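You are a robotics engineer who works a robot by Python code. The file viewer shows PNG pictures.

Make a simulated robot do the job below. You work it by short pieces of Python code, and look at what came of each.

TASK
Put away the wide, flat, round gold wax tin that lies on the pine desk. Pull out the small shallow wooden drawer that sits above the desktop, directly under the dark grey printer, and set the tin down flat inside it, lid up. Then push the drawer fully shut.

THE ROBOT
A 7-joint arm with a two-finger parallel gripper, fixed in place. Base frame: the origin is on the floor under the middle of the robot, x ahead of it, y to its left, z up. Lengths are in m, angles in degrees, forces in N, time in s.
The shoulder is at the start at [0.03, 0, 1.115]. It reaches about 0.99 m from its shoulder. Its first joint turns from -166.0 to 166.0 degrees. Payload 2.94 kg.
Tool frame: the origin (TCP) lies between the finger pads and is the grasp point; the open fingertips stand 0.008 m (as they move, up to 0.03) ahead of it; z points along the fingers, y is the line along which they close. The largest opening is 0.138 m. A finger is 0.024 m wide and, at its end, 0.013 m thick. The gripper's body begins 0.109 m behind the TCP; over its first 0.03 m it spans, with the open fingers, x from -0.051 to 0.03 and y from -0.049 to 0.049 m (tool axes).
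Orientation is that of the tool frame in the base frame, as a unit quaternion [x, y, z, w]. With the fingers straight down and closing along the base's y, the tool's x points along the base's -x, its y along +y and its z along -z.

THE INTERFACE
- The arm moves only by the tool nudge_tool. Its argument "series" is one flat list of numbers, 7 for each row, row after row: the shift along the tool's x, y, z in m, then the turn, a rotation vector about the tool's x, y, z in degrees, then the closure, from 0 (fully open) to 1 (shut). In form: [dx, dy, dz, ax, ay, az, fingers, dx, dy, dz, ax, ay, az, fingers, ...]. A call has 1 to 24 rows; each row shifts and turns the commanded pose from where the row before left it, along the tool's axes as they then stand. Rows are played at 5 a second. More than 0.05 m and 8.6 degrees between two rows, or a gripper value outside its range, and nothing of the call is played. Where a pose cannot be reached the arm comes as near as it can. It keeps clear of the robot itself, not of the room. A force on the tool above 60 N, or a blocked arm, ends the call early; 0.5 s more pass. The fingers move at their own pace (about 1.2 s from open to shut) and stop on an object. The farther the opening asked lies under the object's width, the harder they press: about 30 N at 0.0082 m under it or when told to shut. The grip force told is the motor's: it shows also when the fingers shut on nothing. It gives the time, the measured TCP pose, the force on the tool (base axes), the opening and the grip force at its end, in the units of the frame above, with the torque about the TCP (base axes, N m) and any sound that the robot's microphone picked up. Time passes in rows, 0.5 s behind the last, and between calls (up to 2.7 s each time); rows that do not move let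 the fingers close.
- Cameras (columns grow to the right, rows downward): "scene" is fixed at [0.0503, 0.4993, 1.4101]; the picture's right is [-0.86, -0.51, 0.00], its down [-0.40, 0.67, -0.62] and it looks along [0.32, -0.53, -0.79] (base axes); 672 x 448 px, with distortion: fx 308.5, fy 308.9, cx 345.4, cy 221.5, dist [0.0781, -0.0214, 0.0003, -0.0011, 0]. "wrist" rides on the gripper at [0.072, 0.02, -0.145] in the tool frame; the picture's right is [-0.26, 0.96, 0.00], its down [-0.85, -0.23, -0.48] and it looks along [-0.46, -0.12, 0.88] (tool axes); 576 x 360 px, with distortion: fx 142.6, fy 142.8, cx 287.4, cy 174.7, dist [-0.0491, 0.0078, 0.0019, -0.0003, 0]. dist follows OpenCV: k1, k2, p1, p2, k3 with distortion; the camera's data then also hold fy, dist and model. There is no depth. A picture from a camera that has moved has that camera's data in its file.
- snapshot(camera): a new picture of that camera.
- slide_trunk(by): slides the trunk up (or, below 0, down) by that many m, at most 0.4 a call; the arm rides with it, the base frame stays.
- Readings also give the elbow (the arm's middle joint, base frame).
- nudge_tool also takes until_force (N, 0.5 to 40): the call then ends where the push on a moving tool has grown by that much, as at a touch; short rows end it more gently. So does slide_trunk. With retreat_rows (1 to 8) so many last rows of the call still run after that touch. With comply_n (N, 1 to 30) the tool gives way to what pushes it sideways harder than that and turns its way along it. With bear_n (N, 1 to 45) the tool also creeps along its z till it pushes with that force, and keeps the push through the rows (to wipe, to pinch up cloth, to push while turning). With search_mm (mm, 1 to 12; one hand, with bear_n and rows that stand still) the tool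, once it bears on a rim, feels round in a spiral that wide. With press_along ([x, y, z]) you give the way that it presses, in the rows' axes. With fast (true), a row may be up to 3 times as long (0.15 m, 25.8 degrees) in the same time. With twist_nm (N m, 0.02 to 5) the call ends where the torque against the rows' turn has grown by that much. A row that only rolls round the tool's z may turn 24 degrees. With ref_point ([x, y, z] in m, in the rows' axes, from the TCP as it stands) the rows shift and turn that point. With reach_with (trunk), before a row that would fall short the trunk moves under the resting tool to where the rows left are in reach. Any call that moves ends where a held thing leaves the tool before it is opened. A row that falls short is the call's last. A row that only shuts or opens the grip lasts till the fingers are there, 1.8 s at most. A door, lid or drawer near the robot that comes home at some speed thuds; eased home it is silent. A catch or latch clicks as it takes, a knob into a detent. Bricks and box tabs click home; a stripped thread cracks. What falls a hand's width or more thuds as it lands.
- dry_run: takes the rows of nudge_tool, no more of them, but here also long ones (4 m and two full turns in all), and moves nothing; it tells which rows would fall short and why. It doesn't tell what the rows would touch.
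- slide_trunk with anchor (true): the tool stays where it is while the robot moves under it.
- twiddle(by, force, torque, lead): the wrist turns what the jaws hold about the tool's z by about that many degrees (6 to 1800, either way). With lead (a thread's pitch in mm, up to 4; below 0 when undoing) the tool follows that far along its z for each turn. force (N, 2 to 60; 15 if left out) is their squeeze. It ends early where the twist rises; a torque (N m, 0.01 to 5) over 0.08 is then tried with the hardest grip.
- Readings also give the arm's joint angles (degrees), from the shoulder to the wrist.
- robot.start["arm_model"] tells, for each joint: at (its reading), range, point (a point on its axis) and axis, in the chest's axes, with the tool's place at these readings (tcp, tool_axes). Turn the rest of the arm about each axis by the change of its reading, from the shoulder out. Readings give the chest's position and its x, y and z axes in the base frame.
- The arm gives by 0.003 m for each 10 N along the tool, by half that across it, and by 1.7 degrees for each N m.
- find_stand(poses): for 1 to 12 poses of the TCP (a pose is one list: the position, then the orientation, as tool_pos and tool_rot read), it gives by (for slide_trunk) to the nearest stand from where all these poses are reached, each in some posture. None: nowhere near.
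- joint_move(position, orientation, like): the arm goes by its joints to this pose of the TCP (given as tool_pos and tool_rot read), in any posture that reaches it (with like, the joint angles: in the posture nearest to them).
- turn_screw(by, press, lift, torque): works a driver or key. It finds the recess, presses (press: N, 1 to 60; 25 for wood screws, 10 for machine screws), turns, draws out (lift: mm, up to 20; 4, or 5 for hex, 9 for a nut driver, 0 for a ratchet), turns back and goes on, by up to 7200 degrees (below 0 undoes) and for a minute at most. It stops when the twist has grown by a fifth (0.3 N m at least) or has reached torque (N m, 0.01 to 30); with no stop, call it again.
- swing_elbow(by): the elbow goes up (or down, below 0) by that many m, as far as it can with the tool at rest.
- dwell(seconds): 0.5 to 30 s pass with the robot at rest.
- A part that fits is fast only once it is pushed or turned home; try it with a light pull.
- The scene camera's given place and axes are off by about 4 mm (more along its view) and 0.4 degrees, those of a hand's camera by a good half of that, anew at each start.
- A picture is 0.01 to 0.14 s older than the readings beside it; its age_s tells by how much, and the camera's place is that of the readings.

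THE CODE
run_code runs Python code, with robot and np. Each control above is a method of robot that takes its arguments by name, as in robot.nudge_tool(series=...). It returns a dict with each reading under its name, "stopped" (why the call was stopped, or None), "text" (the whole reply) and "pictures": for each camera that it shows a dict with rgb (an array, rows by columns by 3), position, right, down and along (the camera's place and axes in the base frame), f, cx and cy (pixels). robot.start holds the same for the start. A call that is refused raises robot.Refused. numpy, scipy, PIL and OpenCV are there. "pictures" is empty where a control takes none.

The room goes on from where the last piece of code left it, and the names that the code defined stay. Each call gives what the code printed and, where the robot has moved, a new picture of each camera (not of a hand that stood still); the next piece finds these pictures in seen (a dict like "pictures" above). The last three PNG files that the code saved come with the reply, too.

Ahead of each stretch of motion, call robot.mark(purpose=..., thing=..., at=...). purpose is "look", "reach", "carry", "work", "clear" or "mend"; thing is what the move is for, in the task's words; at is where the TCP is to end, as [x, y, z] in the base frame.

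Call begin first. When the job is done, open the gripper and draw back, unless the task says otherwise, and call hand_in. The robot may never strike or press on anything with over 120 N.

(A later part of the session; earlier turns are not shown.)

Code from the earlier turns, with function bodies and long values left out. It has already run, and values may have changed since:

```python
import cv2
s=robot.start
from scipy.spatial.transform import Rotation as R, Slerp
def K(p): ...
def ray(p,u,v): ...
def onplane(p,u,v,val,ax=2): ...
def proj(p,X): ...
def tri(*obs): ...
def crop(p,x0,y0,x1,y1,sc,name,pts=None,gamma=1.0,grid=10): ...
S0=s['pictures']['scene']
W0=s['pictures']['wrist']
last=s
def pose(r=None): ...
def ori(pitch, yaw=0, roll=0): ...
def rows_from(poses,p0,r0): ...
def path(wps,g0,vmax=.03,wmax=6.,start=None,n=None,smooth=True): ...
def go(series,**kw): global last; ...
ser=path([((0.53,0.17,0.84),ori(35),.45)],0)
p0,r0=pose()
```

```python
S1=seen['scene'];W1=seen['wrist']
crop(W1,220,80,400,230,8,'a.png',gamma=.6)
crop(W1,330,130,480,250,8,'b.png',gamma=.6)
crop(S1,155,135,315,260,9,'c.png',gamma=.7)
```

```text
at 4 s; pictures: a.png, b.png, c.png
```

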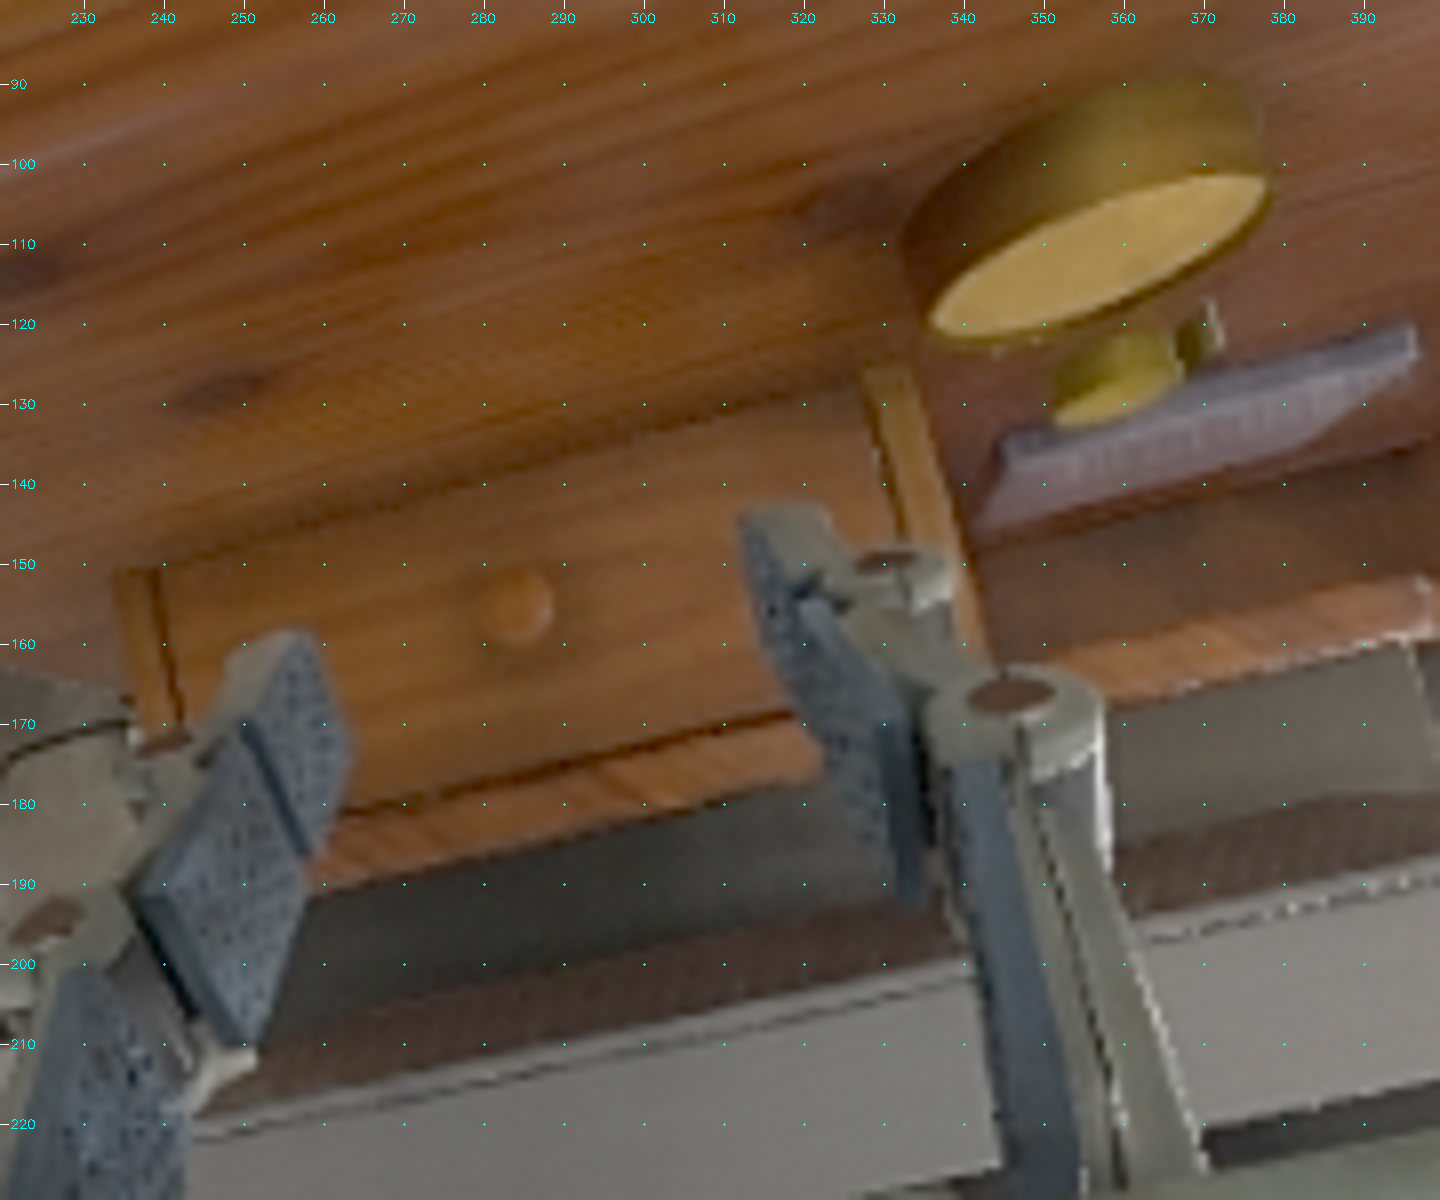

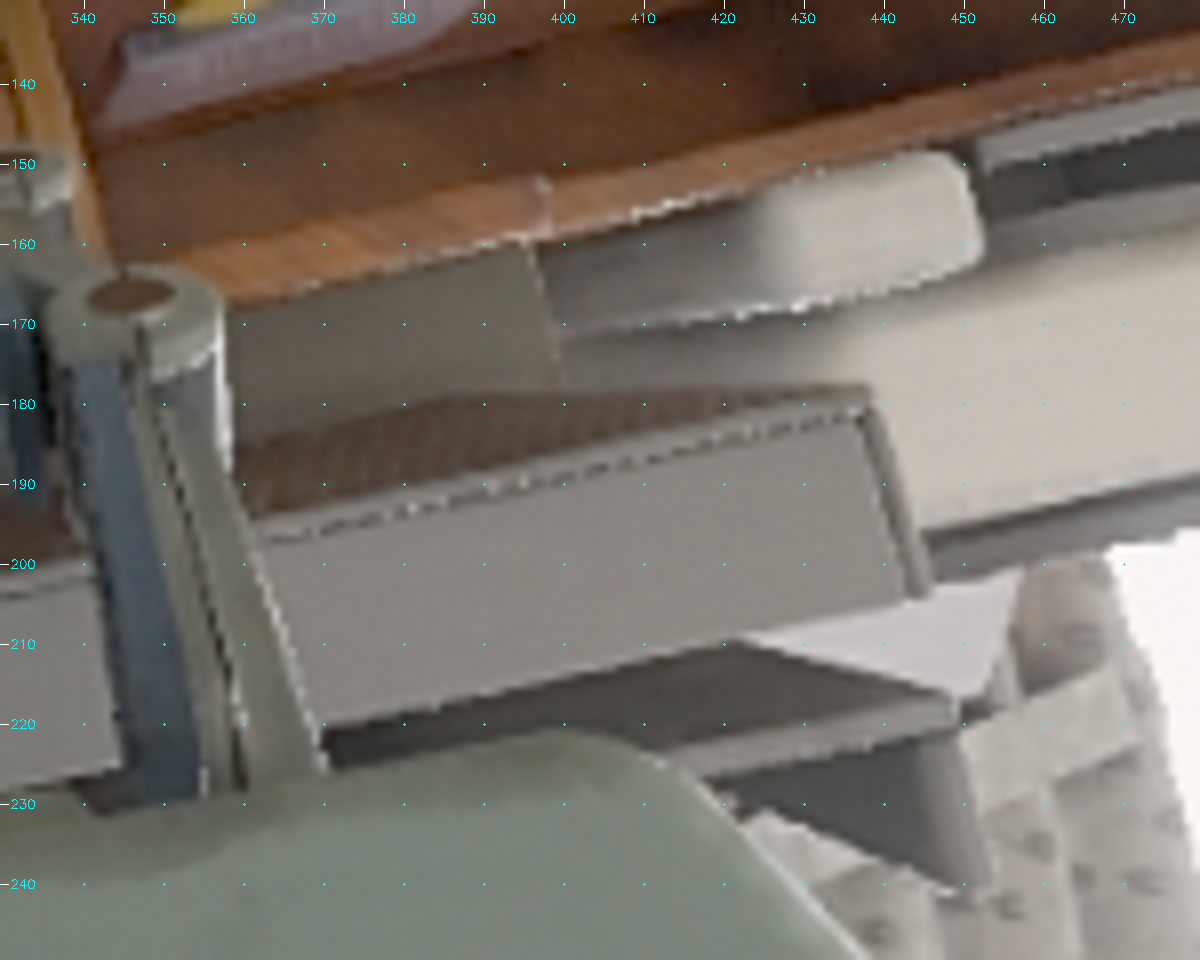

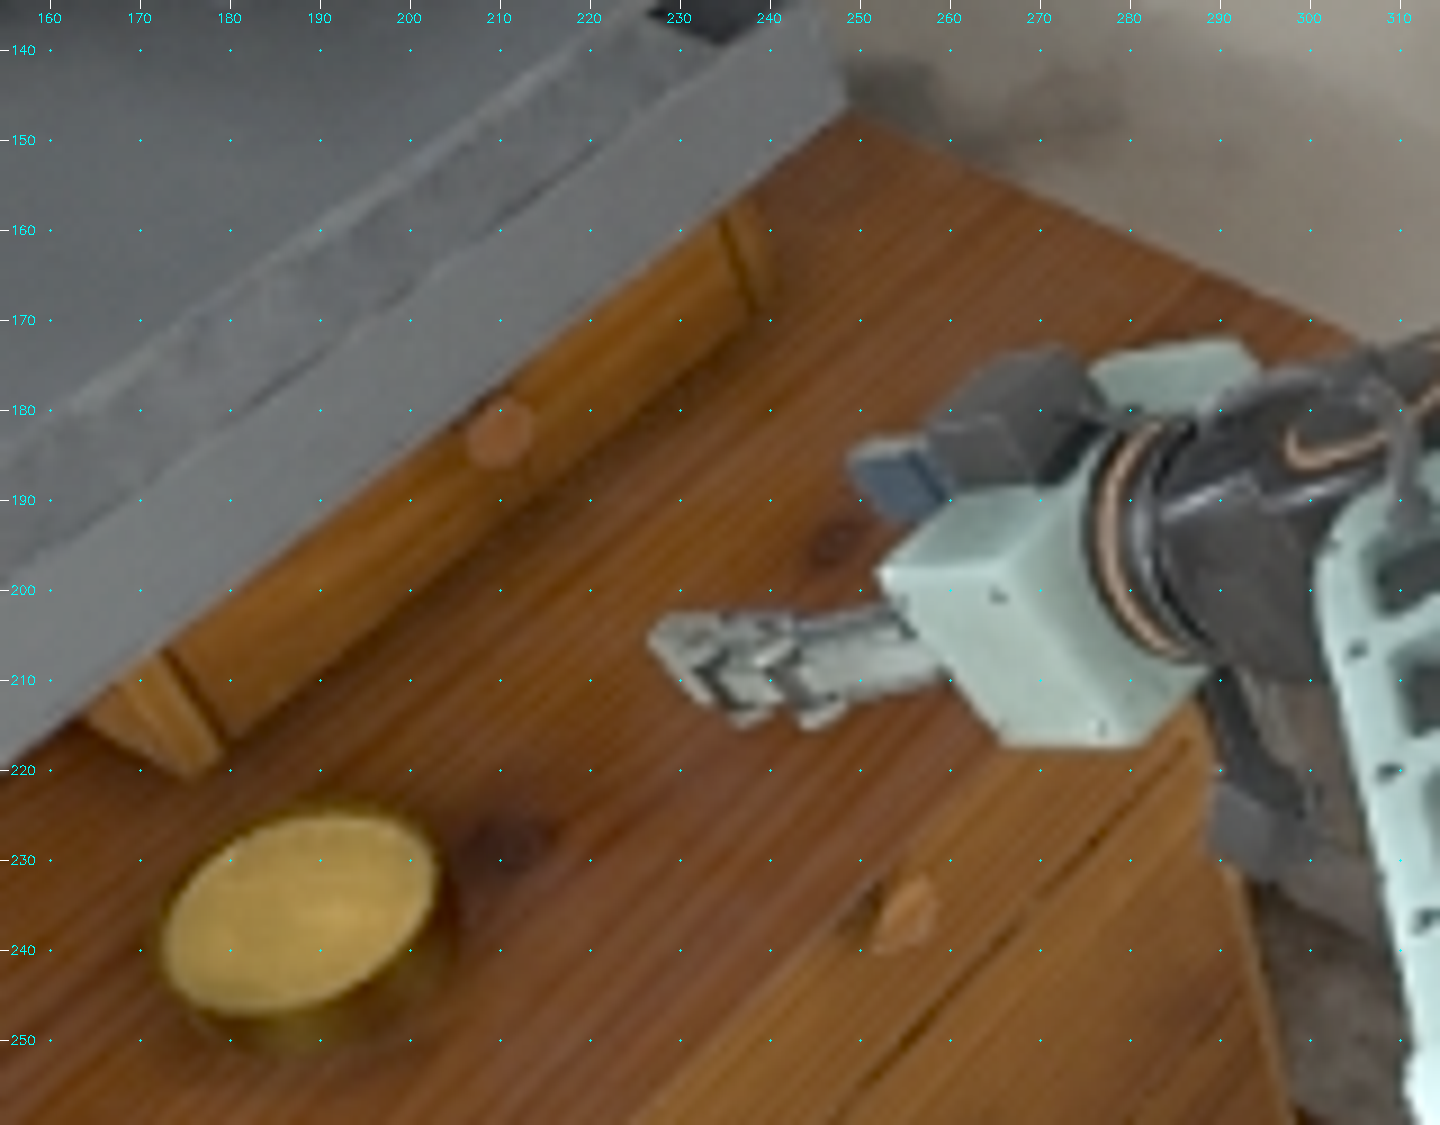

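```python
for n,a,b in [('knob',(210,182.7),(284,155.3)),('tin top',(187.7,236),(357,111.5)),('knot1',(247.5,194.5),(247.5,128)),('knot2',(210.5,228.5),(326,105)),('cab L',(176,221.3),(332.8,124.8)),('cab R',(241,168),(233.8,151)),('tray corner',(143.5,228.3),(438.3,177.7)),('tray top corner',(134.5,214.5),(446,204)),('upper tray',(122.5,208),(449,220)),('shelf corner',(117.5,230),(397,151.5))]:
    print(n,tri((S1,*a),(W1,*b)))
from scipy.optimize import least_squares
def contour(p,box,thr):
    x0,y0,x1,y1=box;im=p['rgb'][y0:y1,x0:x1].astype(np.float32)
    g=cv2.resize(im[...,1],None,fx=8,fy=8,interpolation=cv2.INTER_CUBIC)
    c=max(cv2.findContours((g>thr).astype(np.uint8),cv2.RETR_EXTERNAL,cv2.CHAIN_APPROX_NONE)[0],key=cv2.contourArea)[:,0]
    return (c[::6]+.5)/8-.5+[x0,y0]
print(S1['rgb'][236,188],S1['rgb'][250,188],W1['rgb'][111,357],W1['rgb'][100,357])
cs=contour(S1,(168,221,208,252),80);cw=contour(W1,(332,98,380,123),85)
def res(x):
    return np.r_[[np.linalg.norm(onplane(S1,u,v,x[2])[:2]-x[:2])-x[3] for u,v in cs],[.5*(np.linalg.norm(onplane(W1,u,v,x[2])[:2]-x[:2])-x[3]) for u,v in cw]]
o=least_squares(res,[.65,.3,.745,.037]);print(o.x,np.std(o.fun))
```

```text
knob (array([0.74  , 0.1321, 0.747 ]), [0.0008, 0.0008])
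tin top (array([0.6702, 0.2927, 0.7162]), [0.0015, 0.0015])
knot1 (array([0.6579, 0.0824, 0.6947]), [0.002, 0.002])
knot2 (array([0.654 , 0.2368, 0.6963]), [0.0018, 0.0018])
cab L (array([0.7556, 0.2669, 0.6987]), [0.0003, 0.0003])
cab R (array([ 0.7581, -0.001 ,  0.6959]), [0.0004, 0.0004])
tray corner (array([0.6367, 0.3682, 0.861 ]), [0.0008, 0.0008])
tray top corner (array([0.6358, 0.3656, 0.9023]), [0.0029, 0.0029])
upper tray (array([0.6425, 0.3713, 0.9279]), [0.0006, 0.0006])
shelf corner (array([0.7462, 0.3877, 0.8012]), [0.0014, 0.0014])
[149 115  50] [65 43 10] [129  92  37] [79 54 16]
[0.673  0.2906 0.7153 0.0343] 0.0018617092532430108
at 4 s; pictures: none, as the robot has not moved
```

```python
xf=.757
for n,uv in [('gap top',(300,173)),('gap top2',(270,180.3)),('bottom',(300,134.5)),('left gap',(328.3,130)),('left gap2',(332.3,146)),('right gap',(239,152)),('right gap2',(242,168))]:
    print(n,onplane(W1,*uv,xf,0))
print('scene left gap',onplane(S1,176.5,212,xf,0),'right',onplane(S1,236,163,xf,0))
print('shelf',onplane(W1,300,174.3,.746,0),onplane(W1,300,181.3,.746,0))
print('tape',tri((S1,135,230),(W1,358.5,129)))
th=np.linspace(0,2*np.pi,40)
def circ(c,r,z): return np.c_[c[0]+r*np.cos(th),c[1]+r*np.sin(th),np.full(len(th),z)]
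tin=np.r_[circ((.671,.2915),.0385,.7165),circ((.671,.2915),.0385,.695)]
crop(W1,320,80,400,140,14,'a.png',pts=proj(W1,tin),gamma=.6)
crop(S1,160,205,220,260,16,'b.png',pts=proj(S1,tin),gamma=.6)
def boxpts(lo,hi,n=12):
    out=[]
    for a in range(3):
        b,c=[i for i in range(3) if i!=a]
        for vb in (lo[b],hi[b]):
            for vc in (lo[c],hi[c]):
                P=np.zeros((n,3));P[:,a]=np.linspace(lo[a],hi[a],n);P[:,b]=vb;P[:,c]=vc;out.append(P)
    return np.concatenate(out)
p1,r1=pose()
B=np.r_[boxpts((-.03,-.049,-.155),(.03,.049,-.109)),[[.072,.02,-.145]],[[0,.0346,0],[0,-.0346,0]]]
crop(S1,220,160,320,245,13,'c.png',pts=proj(S1,p1+r1.apply(B)),gamma=.7)
def intool(p,u,v,val,ax,pp,rr):
    o,d=ray(p,u,v);o=rr.inv().apply(o-pp);d=rr.inv().apply(d);return o+d*(val-o[ax])/d[ax]
for uv in [(257,181.5),(265,181),(269,188.5),(260.5,188.5)]: print(uv,intool(S1,*uv,.018,1,p1,r1))
for uv in [(264,175),(272,172.5)]: print(uv,intool(S1,*uv,-.018,1,p1,r1))
for uv in [(289,223),(289,229),(296,233),(297,226)]: print('cam',uv,intool(S1,*uv,.03,1,p1,r1))
```

```text
gap top [0.757  0.1602 0.7965]
gap top2 [0.757 0.081 0.797]
bottom [0.757  0.1827 0.7007]
left gap [0.757  0.2536 0.7081]
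left gap2 [0.757  0.253  0.7499]
right gap [0.757  0.0133 0.703 ]
right gap2 [0.757  0.0129 0.7476]
scene left gap [0.757  0.2509 0.7234] right [0.757  0.0117 0.7273]
shelf [0.746  0.1599 0.8004] [0.746  0.156  0.8169]
tape (array([0.8126, 0.3471, 0.7098]), [0.0007, 0.0007])
(257, 181.5) [-0.0526  0.018  -0.1338]
(265, 181) [-0.051   0.018  -0.1642]
(269, 188.5) [-0.0311  0.018  -0.1587]
(260.5, 188.5) [-0.0335  0.018  -0.127 ]
(264, 175) [-0.0465 -0.018  -0.1128]
(272, 172.5) [-0.0495 -0.018  -0.1487]
cam (289, 223) [ 0.0613  0.03   -0.1595]
cam (289, 229) [ 0.0812  0.03   -0.1414]
cam (296, 233) [ 0.0938  0.03   -0.1577]
cam (297, 226) [ 0.0703  0.03   -0.1818]
at 4 s; pictures: a.png, b.png, c.png
```

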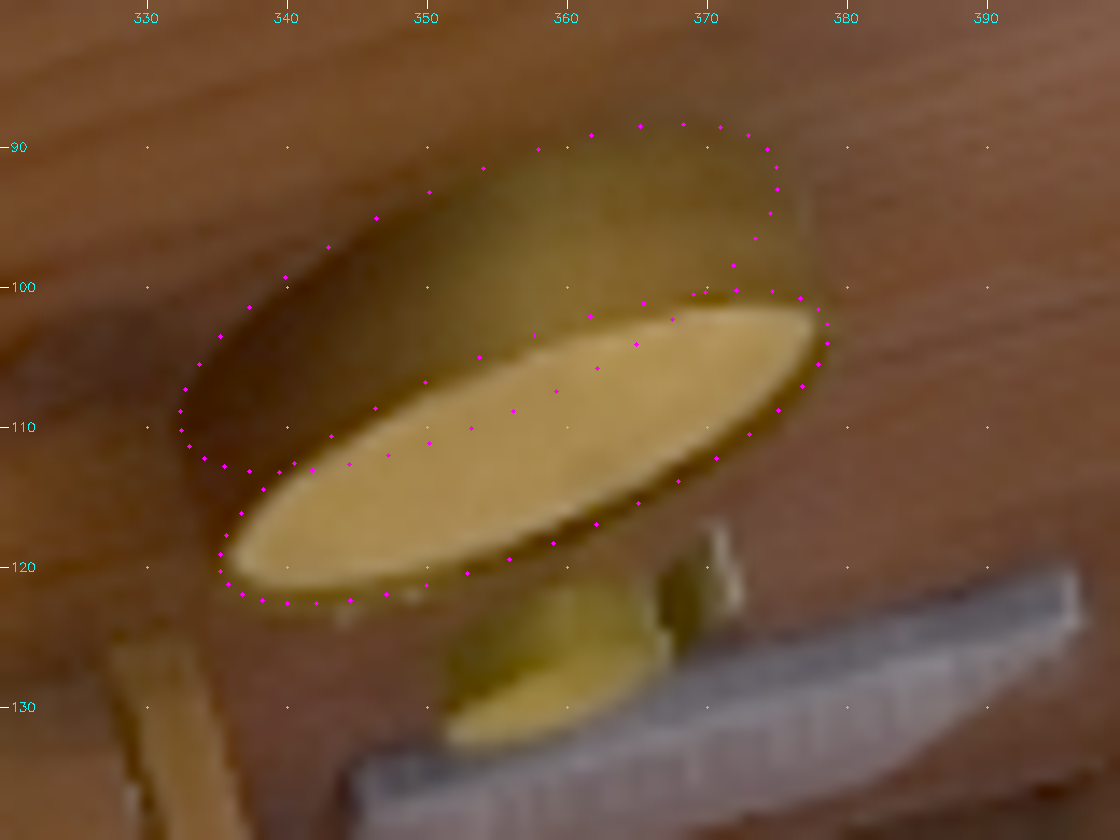

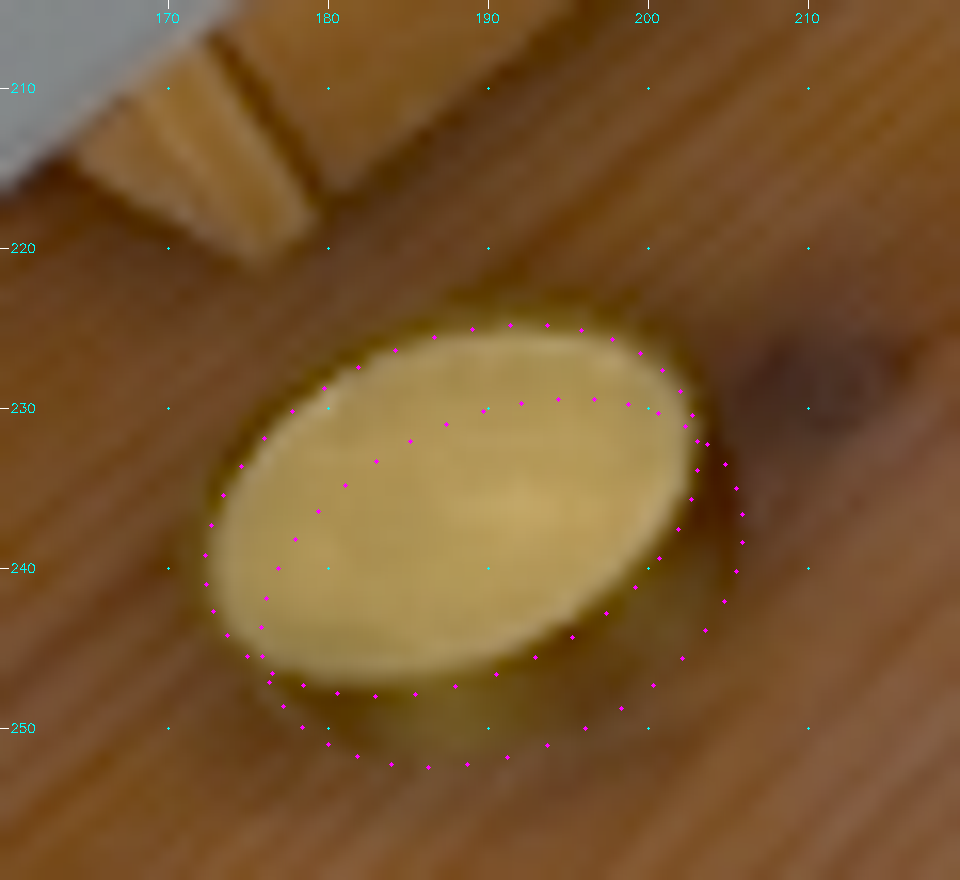

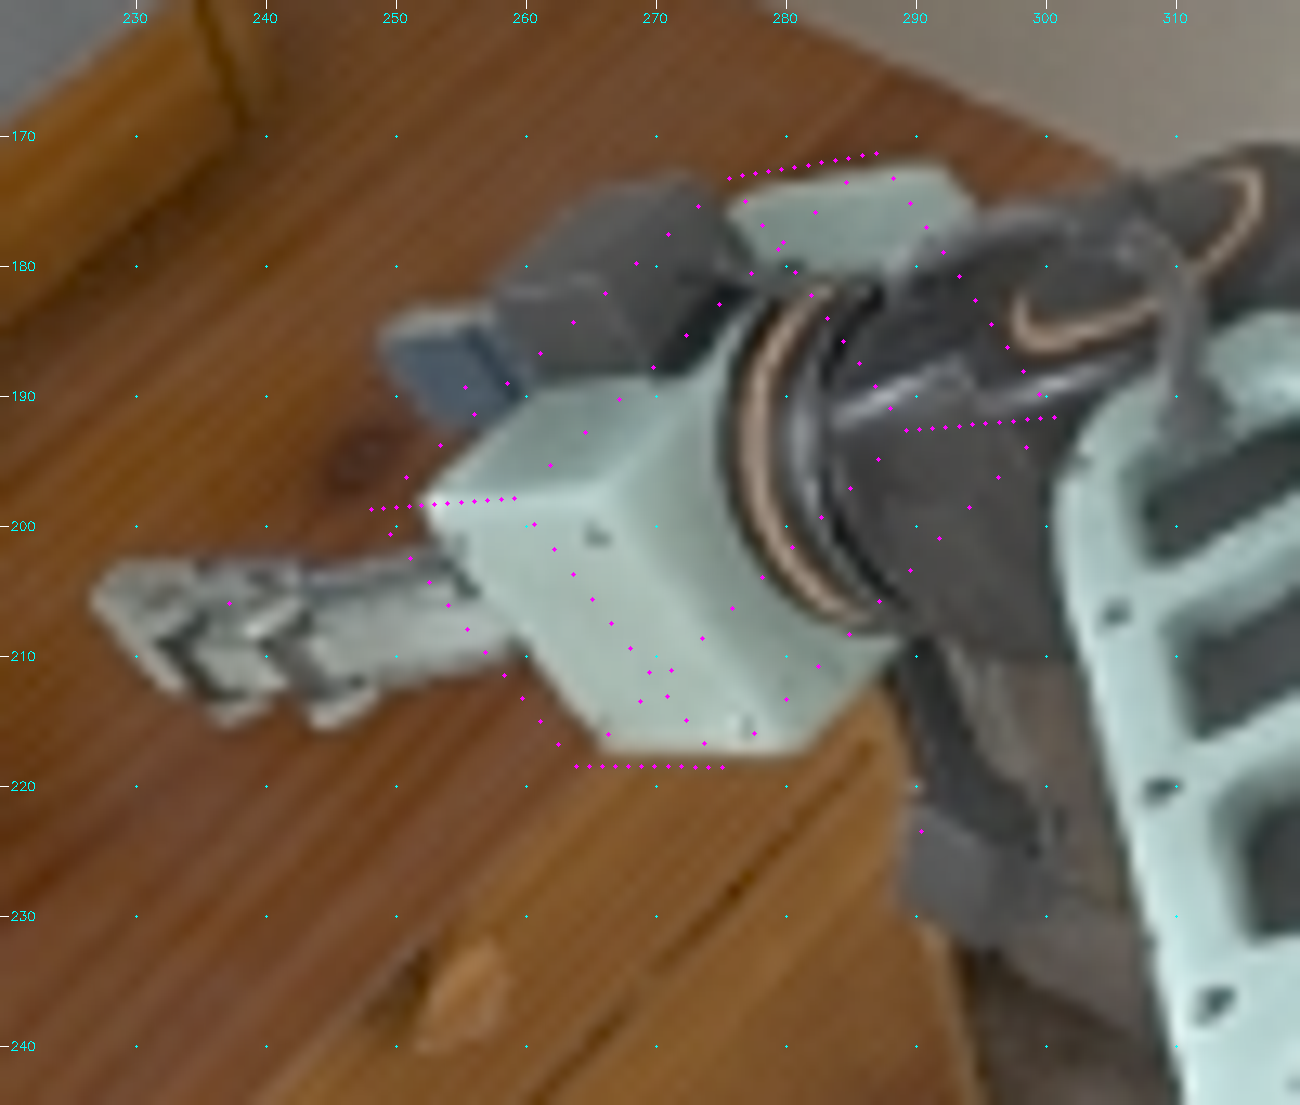

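```python
p0,r0=pose(s)
print('open -y finger')
for uv in [(227.5,171.5),(236.5,187.5),(215.5,186),(225.5,203.5),(212.5,190.5),(192.5,215.5),(207.5,234)]: print(uv,intool(W0,*uv,-.069,1,p0,r0))
print('half -y finger')
for uv in [(258,159),(264,173),(251.5,170),(258.5,186),(249,171),(239,191),(250,210)]: print(uv,intool(W1,*uv,-.0346,1,p1,r1))
print('half +y finger')
for uv in [(311.8,144.3),(315,159),(332,192)]: print(uv,intool(W1,*uv,.0346,1,p1,r1))
for uv in [(322.5,143.5),(338.5,151),(357.5,170)]: print('outer',uv,intool(W1,*uv,.013,0,p1,r1))
print(intool(S1,248.5,185.5,-.0346,1,p1,r1),intool(S1,229,202.5,.0346,1,p1,r1))
# wall and desk end
print('desk right edge',onplane(S1,250,147,.695),onplane(S1,306,172,.695))
print('desk front',onplane(S1,185,299,.69),onplane(S1,250,232,.69))
print('laptop',onplane(S1,138,331,.697),onplane(S1,66,273,.72))
print('printer box',onplane(S1,181,135,.64,0),onplane(S1,225,108,.64,0),onplane(S1,181,135,.66,0))
```

```text
open -y finger
(227.5, 171.5) [ 0.0178 -0.069   0.0029]
(236.5, 187.5) [-0.0064 -0.069   0.0042]
(215.5, 186) [ 0.0182 -0.069  -0.0288]
(225.5, 203.5) [-0.0039 -0.069  -0.0296]
(212.5, 190.5) [ 0.0177 -0.069  -0.0359]
(192.5, 215.5) [ 0.0179 -0.069  -0.0686]
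(207.5, 234) [-0.0033 -0.069  -0.0684]
half -y finger
(258, 159) [ 0.0154 -0.0346  0.022 ]
(264, 173) [-0.0063 -0.0346  0.024 ]
(251.5, 170) [ 0.017  -0.0346 -0.0118]
(258.5, 186) [-0.0036 -0.0346 -0.0116]
(249, 171) [ 0.0195 -0.0346 -0.0188]
(239, 191) [ 0.019  -0.0346 -0.0525]
(250, 210) [-0.0027 -0.0346 -0.051 ]
half +y finger
(311.8, 144.3) [0.0147 0.0346 0.0274]
(315, 159) [-0.0035  0.0346  0.0229]
(332, 192) [ 0.0044  0.0346 -0.0592]
outer (322.5, 143.5) [0.013  0.0472 0.0254]
outer (338.5, 151) [ 0.013   0.056  -0.0086]
outer (357.5, 170) [ 0.013   0.0567 -0.0513]
[-0.0143 -0.0346  0.0177] [-0.0124  0.0346  0.0263]
desk right edge [ 0.8075 -0.1013  0.695 ] [ 0.5614 -0.0985  0.695 ]
desk front [0.5531 0.4177 0.69  ] [0.5566 0.1853 0.69  ]
laptop [0.5766 0.5213 0.697 ] [0.8264 0.5129 0.72  ]
printer box [0.64   0.1956 0.9938] [0.64   0.0676 0.9903] [0.66   0.1853 0.9797]
at 4 s; pictures: none, as the robot has not moved
```

```python
print('chair back',tri((S0,215,416),(W0,371,124)))
def gcl(gap): return 1-gap/.1383
ser=path([((0.628,0.292,0.765),ori(45),gcl(.108))],.5,vmax=.025)
d=robot.dry_run(series=ser)['text'];print(d)
if 'every row' in d:
    robot.mark(purpose='reach',thing='gold wax tin',at=[0.665,0.292,0.724])
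    go(ser)
```

```text
chair back (array([0.311 , 0.5537, 0.6278]), [0.0227, 0.0227])
every row is in reach
time_s: 5.9
tool_pos: [0.6281, 0.2903, 0.765]
tool_rot: [-0.001, 0.922, -0.001, 0.387]
ft_force: [-0.5, 0.4, 0.4]
torque: [0.01, 0.02, -0.02]
finger_gap: 0.107
grasp_force: 0.1
joint angles: [-69.9, 74.1, -46.4, 96.6, -26.0, -10.0, 90.4]
elbow: [0.1746, 0.3251, 1.1928]
joints allow a turn about the tool's z of: [270.0, -340.0]
trunk travel left (down, up): [-0.336, 0.118]
chest position: [0.0011, -0.0005, 1.1147]
chest axes: [[1.0, 0.0, 0.0001], [0.0, 1.0, -0.0002], [-0.0001, 0.0002, 1.0]]
at 6 s; pictures: scene, wrist
```

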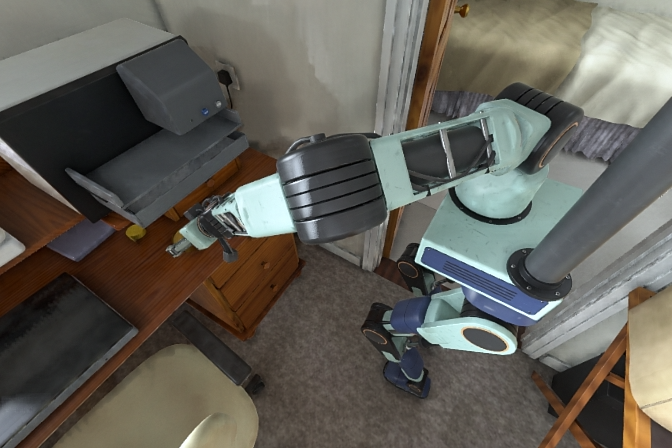

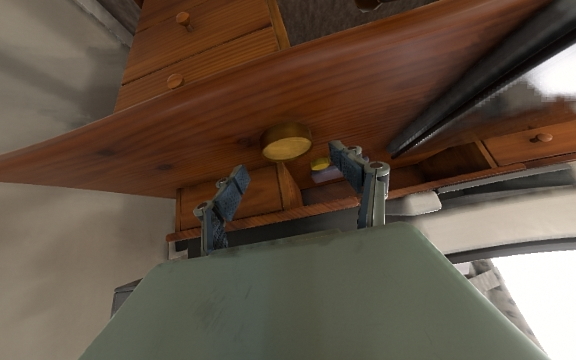

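```python
S2=seen['scene'];W2=seen['wrist']
tin=np.r_[circ((.671,.2915),.04,.7165),circ((.671,.2915),.04,.695)]
crop(W2,225,110,345,190,12,'a.png',pts=proj(W2,tin),gamma=.6)
crop(W2,90,130,260,260,8,'b.png',gamma=.6)
print(W2['rgb'][148,287],W2['rgb'][130,287])
```

```text
[147 107  43] [76 48 12]
at 6 s; pictures: a.png, b.png
```

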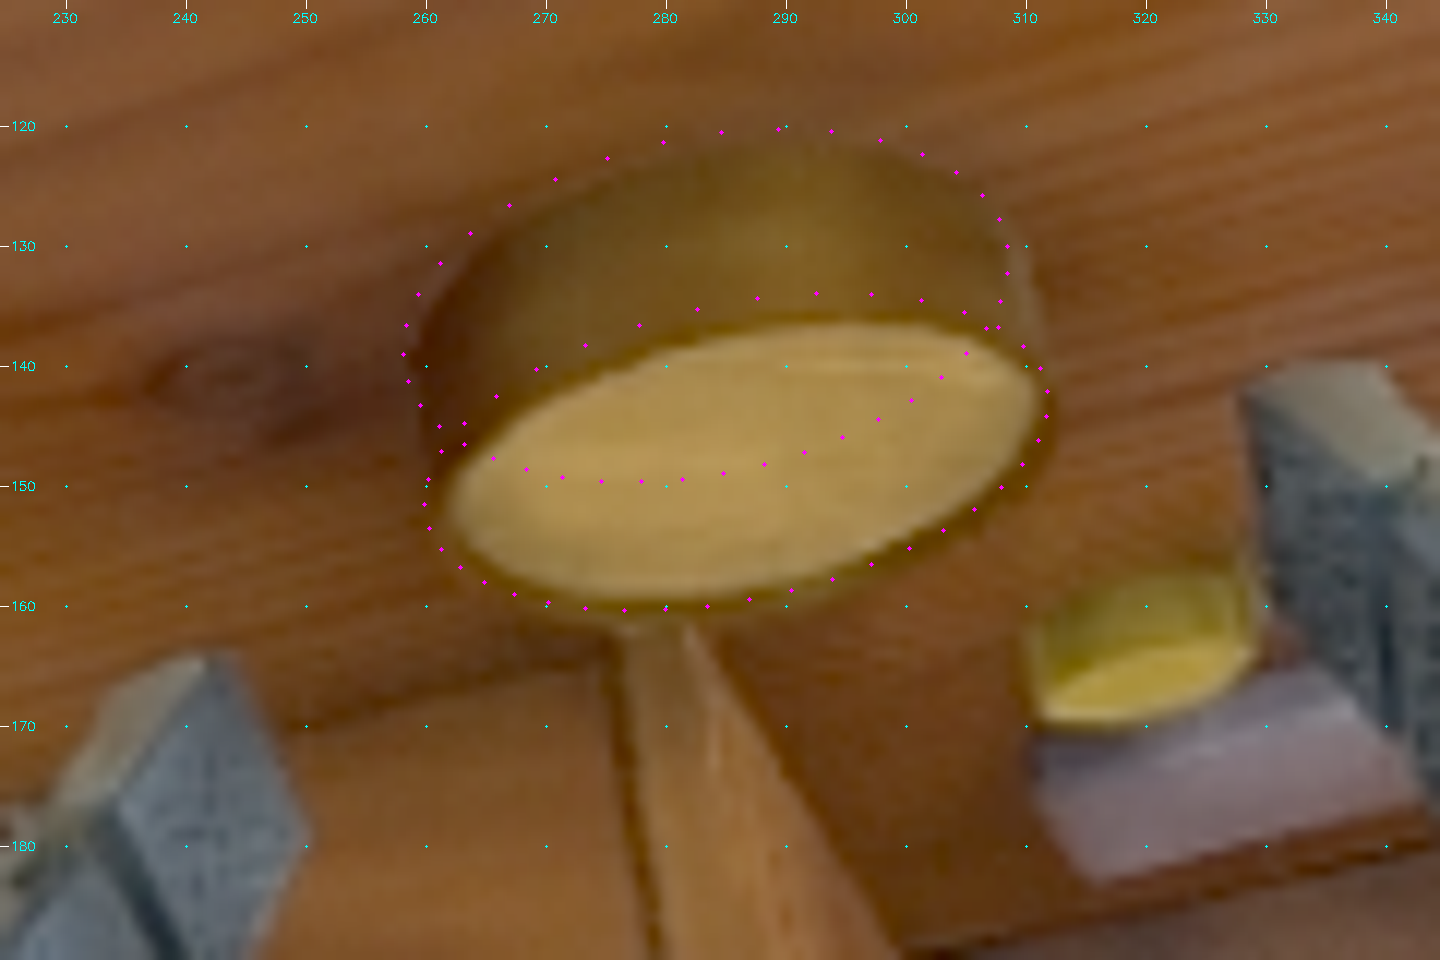

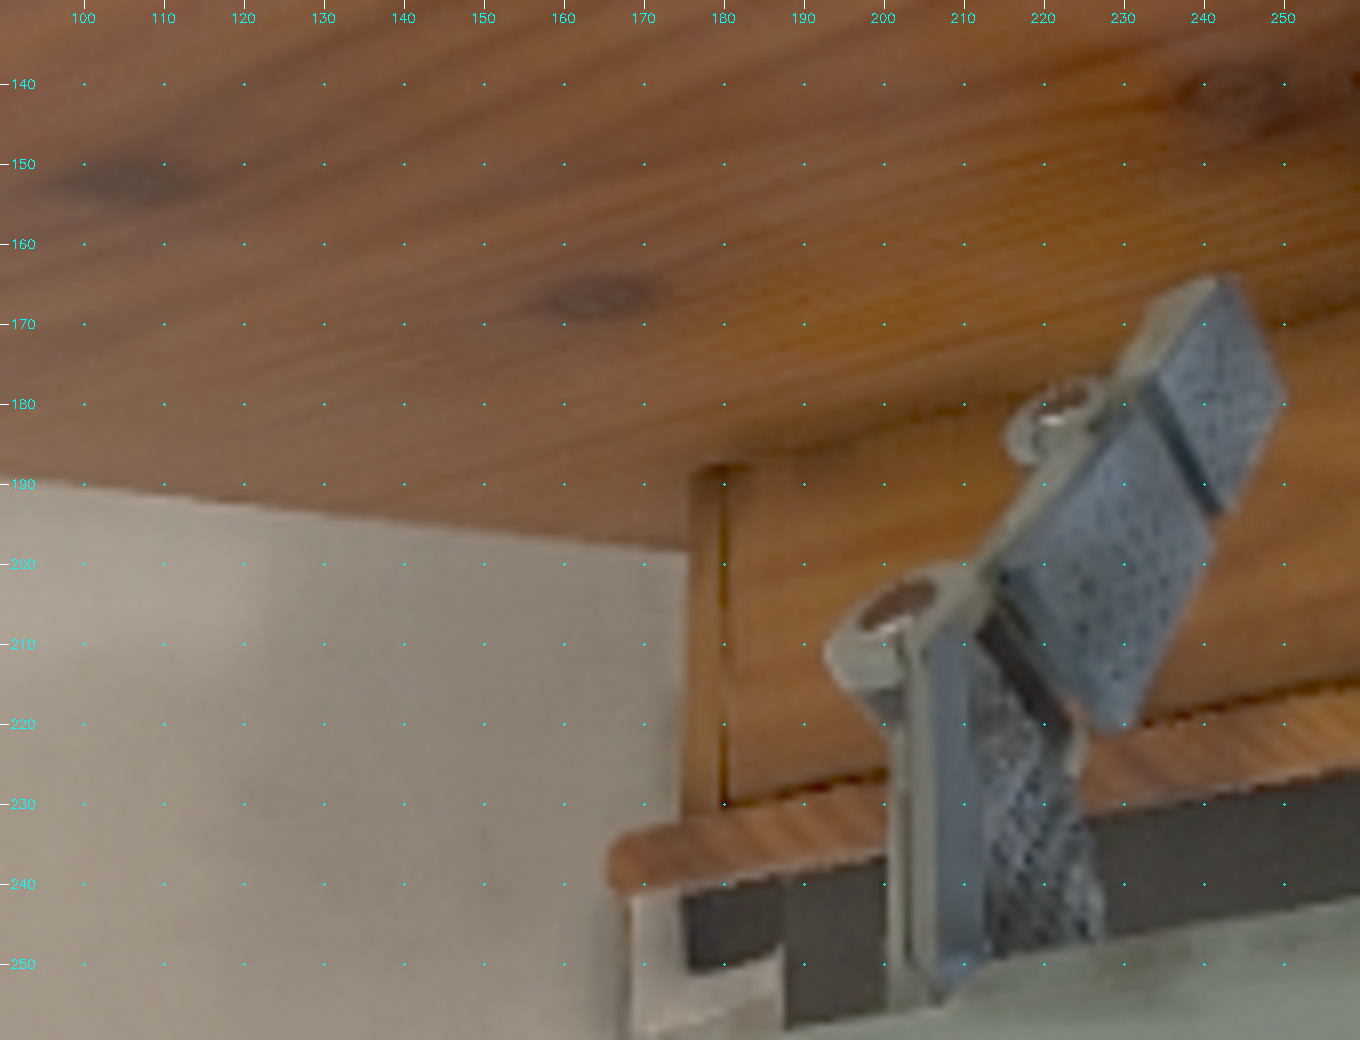

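```python
for n,a,b,c in [('knot1',(247.5,194.5),(247.5,128),(164.3,166.3)),('knot2',(210.5,228.5),(326,105),(244.5,141.5)),('cab R',(241,168),(233.8,151),(175.8,188))]:
    print(n,tri((S1,*a),(W1,*b),(W2,*c)),tri((W1,*b),(W2,*c)))
cw=contour(W1,(332,98,380,123),70);cw2=contour(W2,(258,133,312,161),78)
def res(x,ws=1):
    f=lambda p,c:np.array([np.linalg.norm(onplane(p,u,v,x[2])[:2]-x[:2])-x[3] for u,v in c])
    return np.r_[ws*f(S1,cs),f(W1,cw),f(W2,cw2)]
for ws in (1,0):
    o=least_squares(res,[.67,.29,.716,.037],args=(ws,));print(o.x,np.std(o.fun))
```

```text
knot1 (array([0.6558, 0.0831, 0.696 ]), [0.002, 0.0022, 0.0006]) (array([0.6525, 0.0861, 0.6971]), [0.0005, 0.0005])
knot2 (array([0.6519, 0.236 , 0.6972]), [0.0024, 0.0019, 0.0019]) (array([0.6471, 0.2362, 0.6988]), [0.0005, 0.0005])
cab R (array([0.7543, 0.0005, 0.6982]), [0.0014, 0.0008, 0.0012]) (array([0.7515, 0.0018, 0.6988]), [0.0005, 0.0005])
[0.6736 0.2919 0.715  0.0337] 0.0022267227899703153
[0.6743 0.2931 0.7146 0.0331] 0.0016490858651673278
at 6 s; pictures: none, as the robot has not moved
```

```python
go(path([((0.664,0.2925,0.7255),ori(45),gcl(.108))],gcl(.108),vmax=.015),until_force=8)
if not last['stopped']:
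    go([0,0,0,0,0,0,gcl(.066)])
```

```text
time_s: 8.7
tool_pos: [0.6619, 0.292, 0.7273]
tool_rot: [0.002, 0.925, 0.001, 0.381]
ft_force: [0.2, -0.3, 0.3]
torque: [-0.01, 0.02, 0.0]
finger_gap: 0.107
grasp_force: 0.0
joint angles: [-63.2, 79.1, -43.1, 86.6, -26.0, -7.5, 89.7]
elbow: [0.2119, 0.3087, 1.16]
joints allow a turn about the tool's z of: [270.0, -340.0]
trunk travel left (down, up): [-0.336, 0.118]
chest position: [0.0012, -0.0006, 1.1147]
chest axes: [[1.0, 0.0, 0.0001], [0.0, 1.0, 0.0], [-0.0001, 0.0, 1.0]]
time_s: 9.4
tool_pos: [0.6624, 0.2918, 0.7265]
tool_rot: [0.002, 0.924, -0.001, 0.382]
ft_force: [-0.5, -0.5, 3.3]
mean force: [-0.53, -0.77, 1.59]
torque: [-0.09, 0.0, -0.03]
finger_gap: 0.0797
grasp_force: 29.5
joint angles: [-63.2, 79.1, -43.2, 86.6, -26.0, -7.4, 89.6]
elbow: [0.2119, 0.3087, 1.16]
joints allow a turn about the tool's z of: [270.0, -340.0]
trunk travel left (down, up): [-0.336, 0.118]
chest position: [0.0009, -0.0008, 1.1147]
chest axes: [[1.0, 0.0, 0.0004], [0.0, 1.0, 0.0003], [-0.0004, -0.0003, 1.0]]
at 9 s; pictures: scene, wrist
```

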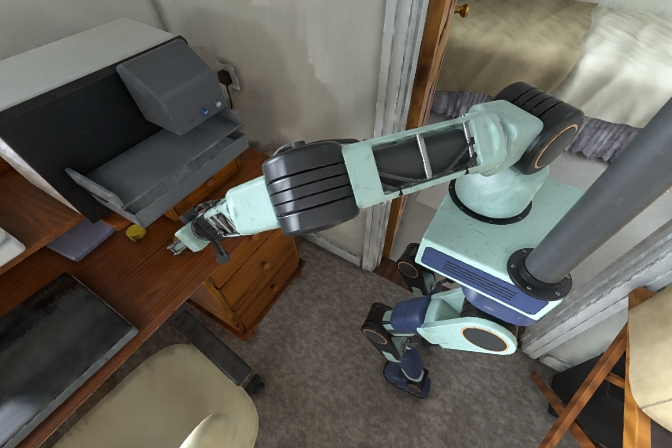

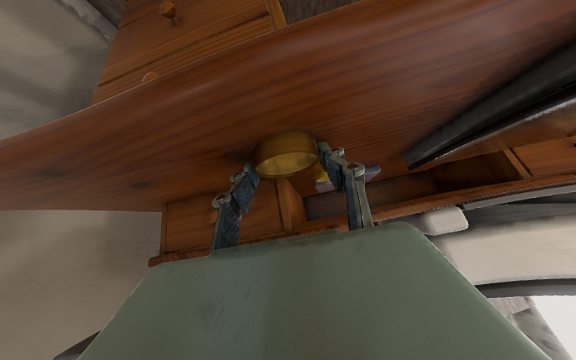

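```python
W3=seen['wrist'];p3,r3=pose()
tin=np.r_[circ((.672,.292),.0405,.7165),circ((.672,.292),.0405,.695)]
crop(W3,225,115,350,205,11,'a.png',pts=proj(W3,tin),gamma=.6)
```

```text
at 9 s; pictures: a.png
```

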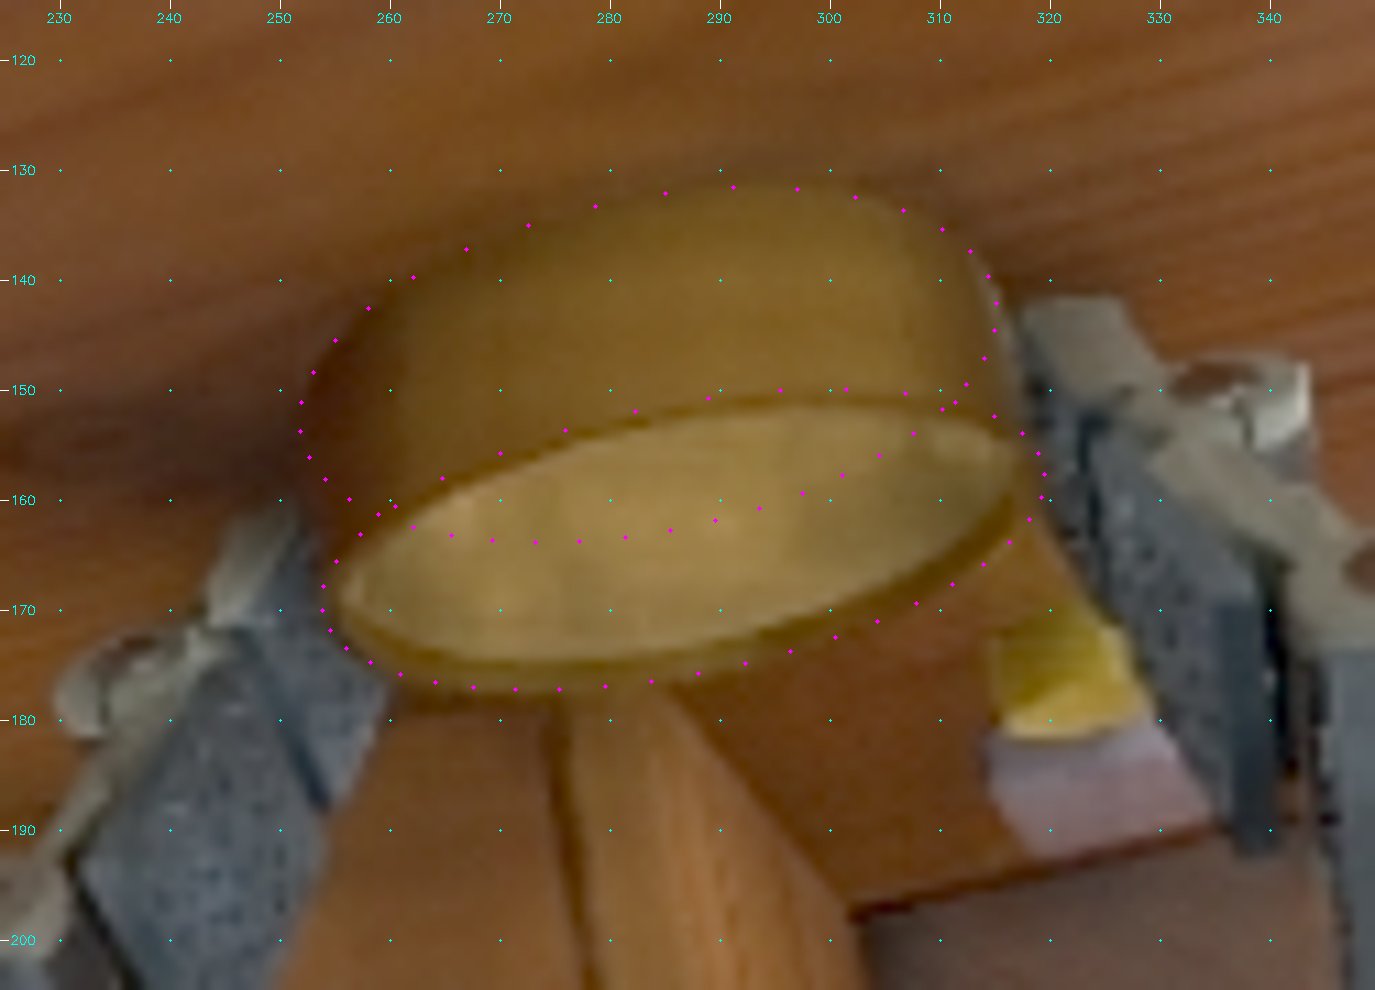

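```python
g=gcl(.066)
robot.mark(purpose='carry',thing="gold wax tin, out of the drawer's path",at=[0.605,0.355,0.7265])
go(path([((0.652,0.296,0.742),r3,g),((0.610,0.350,0.742),r3,g),((0.605,0.355,0.731),r3,g)],g,vmax=.015))
if not last['stopped']:
    go(path([((0.605,0.355,0.7245),r3,g)],g,vmax=.002,n=4),until_force=3)
```

```text
time_s: 11.9
tool_pos: [0.6054, 0.357, 0.7302]
tool_rot: [0.002, 0.925, 0.0, 0.381]
ft_force: [-0.7, -0.8, -1.0]
torque: [0.03, 0.01, 0.0]
finger_gap: 0.0797
grasp_force: 29.8
joint angles: [-72.6, 78.3, -42.9, 87.8, -21.2, -1.4, 91.0]
elbow: [0.1565, 0.3314, 1.163]
joints allow a turn about the tool's z of: [260.0, -350.0]
trunk travel left (down, up): [-0.336, 0.118]
chest position: [0.0013, -0.0006, 1.1147]
chest axes: [[1.0, 0.0, -0.0001], [0.0, 1.0, 0.0], [0.0001, 0.0, 1.0]]
time_s: 13.2
tool_pos: [0.6055, 0.3567, 0.7279]
tool_rot: [0.003, 0.925, 0.0, 0.381]
ft_force: [-0.6, -0.5, 0.0]
torque: [-0.06, -0.02, -0.01]
finger_gap: 0.0797
grasp_force: 30.0
joint angles: [-72.8, 78.7, -43.1, 87.8, -20.9, -1.5, 91.0]
elbow: [0.1576, 0.3361, 1.1618]
joints allow a turn about the tool's z of: [260.0, -350.0]
trunk travel left (down, up): [-0.335, 0.119]
chest position: [0.0012, -0.0006, 1.1146]
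chest axes: [[1.0, 0.0, 0.0], [0.0, 1.0, 0.0], [0.0, 0.0, 1.0]]
stopped in row 4: the force on the tool changed by as much as was asked; the commanded pose now lies on the row's line, as far along as the tool got
at 13 s; pictures: scene, wrist
```

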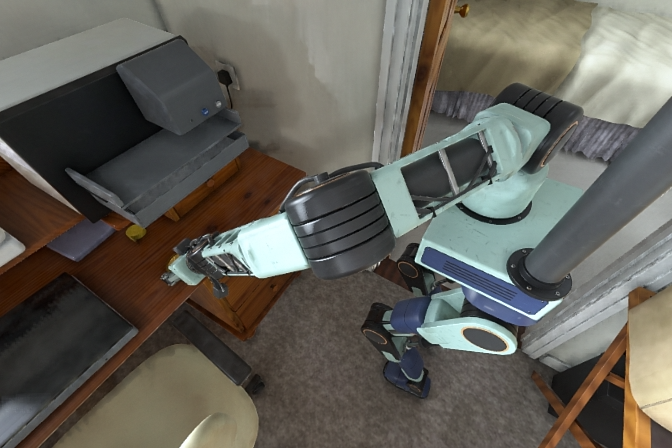

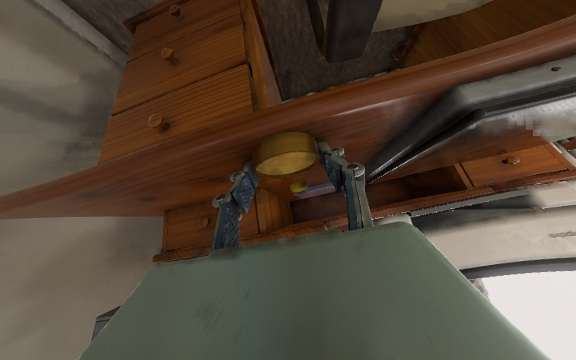

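```python
W4=seen['wrist'];p4,r4=pose()
tin_xy=p4[:2]+np.array([.0096,0])
robot.mark(purpose='clear',thing='gold wax tin',at=[0.595,0.355,0.765])
go([0,0,0,0,0,0,gcl(.102)])
ser=path([((0.595,0.357,0.772),ori(43),gcl(.102)),((0.625,0.17,0.775),ori(28),gcl(.06)),((0.675,0.132,0.760),ori(25),gcl(.055))],gcl(.102),vmax=.022)
d=robot.dry_run(series=ser)['text'];print(d)
if 'every row' in d:
    robot.mark(purpose='reach',thing='knob of the small shallow drawer',at=[0.72,0.132,0.755])
    go(ser)
```

```text
time_s: 14.0
tool_pos: [0.6055, 0.3566, 0.7278]
tool_rot: [0.003, 0.925, 0.0, 0.381]
ft_force: [-0.5, 0.1, -0.4]
mean force: [0.04, -0.01, 0.04]
torque: [0.0, 0.0, 0.0]
finger_gap: 0.1017
grasp_force: 0.1
joint angles: [-72.8, 78.7, -43.1, 87.8, -20.9, -1.5, 91.0]
elbow: [0.1576, 0.3361, 1.1618]
joints allow a turn about the tool's z of: [260.0, -350.0]
trunk travel left (down, up): [-0.335, 0.119]
chest position: [0.0012, -0.0006, 1.1147]
chest axes: [[1.0, 0.0, 0.0], [0.0, 1.0, 0.0], [0.0, 0.0, 1.0]]
every row is in reach
time_s: 18.3
tool_pos: [0.6776, 0.1317, 0.7597]
tool_rot: [-0.002, 0.844, -0.001, 0.537]
ft_force: [-0.2, 0.4, -0.7]
torque: [-0.01, -0.05, 0.01]
finger_gap: 0.0549
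grasp_force: 0.1
joint angles: [-71.6, 103.6, -62.8, 105.4, 7.9, -38.0, 86.7]
elbow: [0.17, 0.32, 1.0146]
joints allow a turn about the tool's z of: [260.0, -30.0]
trunk travel left (down, up): [-0.335, 0.119]
chest position: [0.0012, -0.0006, 1.1148]
chest axes: [[1.0, 0.0, 0.0], [0.0, 1.0, 0.0], [0.0, 0.0, 1.0]]
at 18 s; pictures: scene, wrist
```

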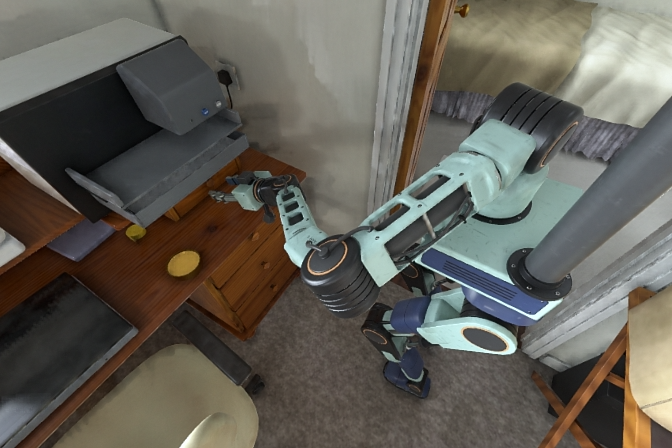

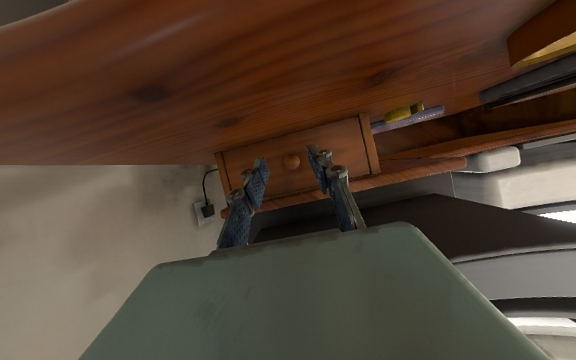

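```python
W5=seen['wrist'];S5=seen['scene']
crop(W5,210,105,390,225,8,'a.png',gamma=.6)
crop(W4,160,185,270,265,12,'b.png',gamma=.6)
```

```text
at 18 s; pictures: a.png, b.png
```

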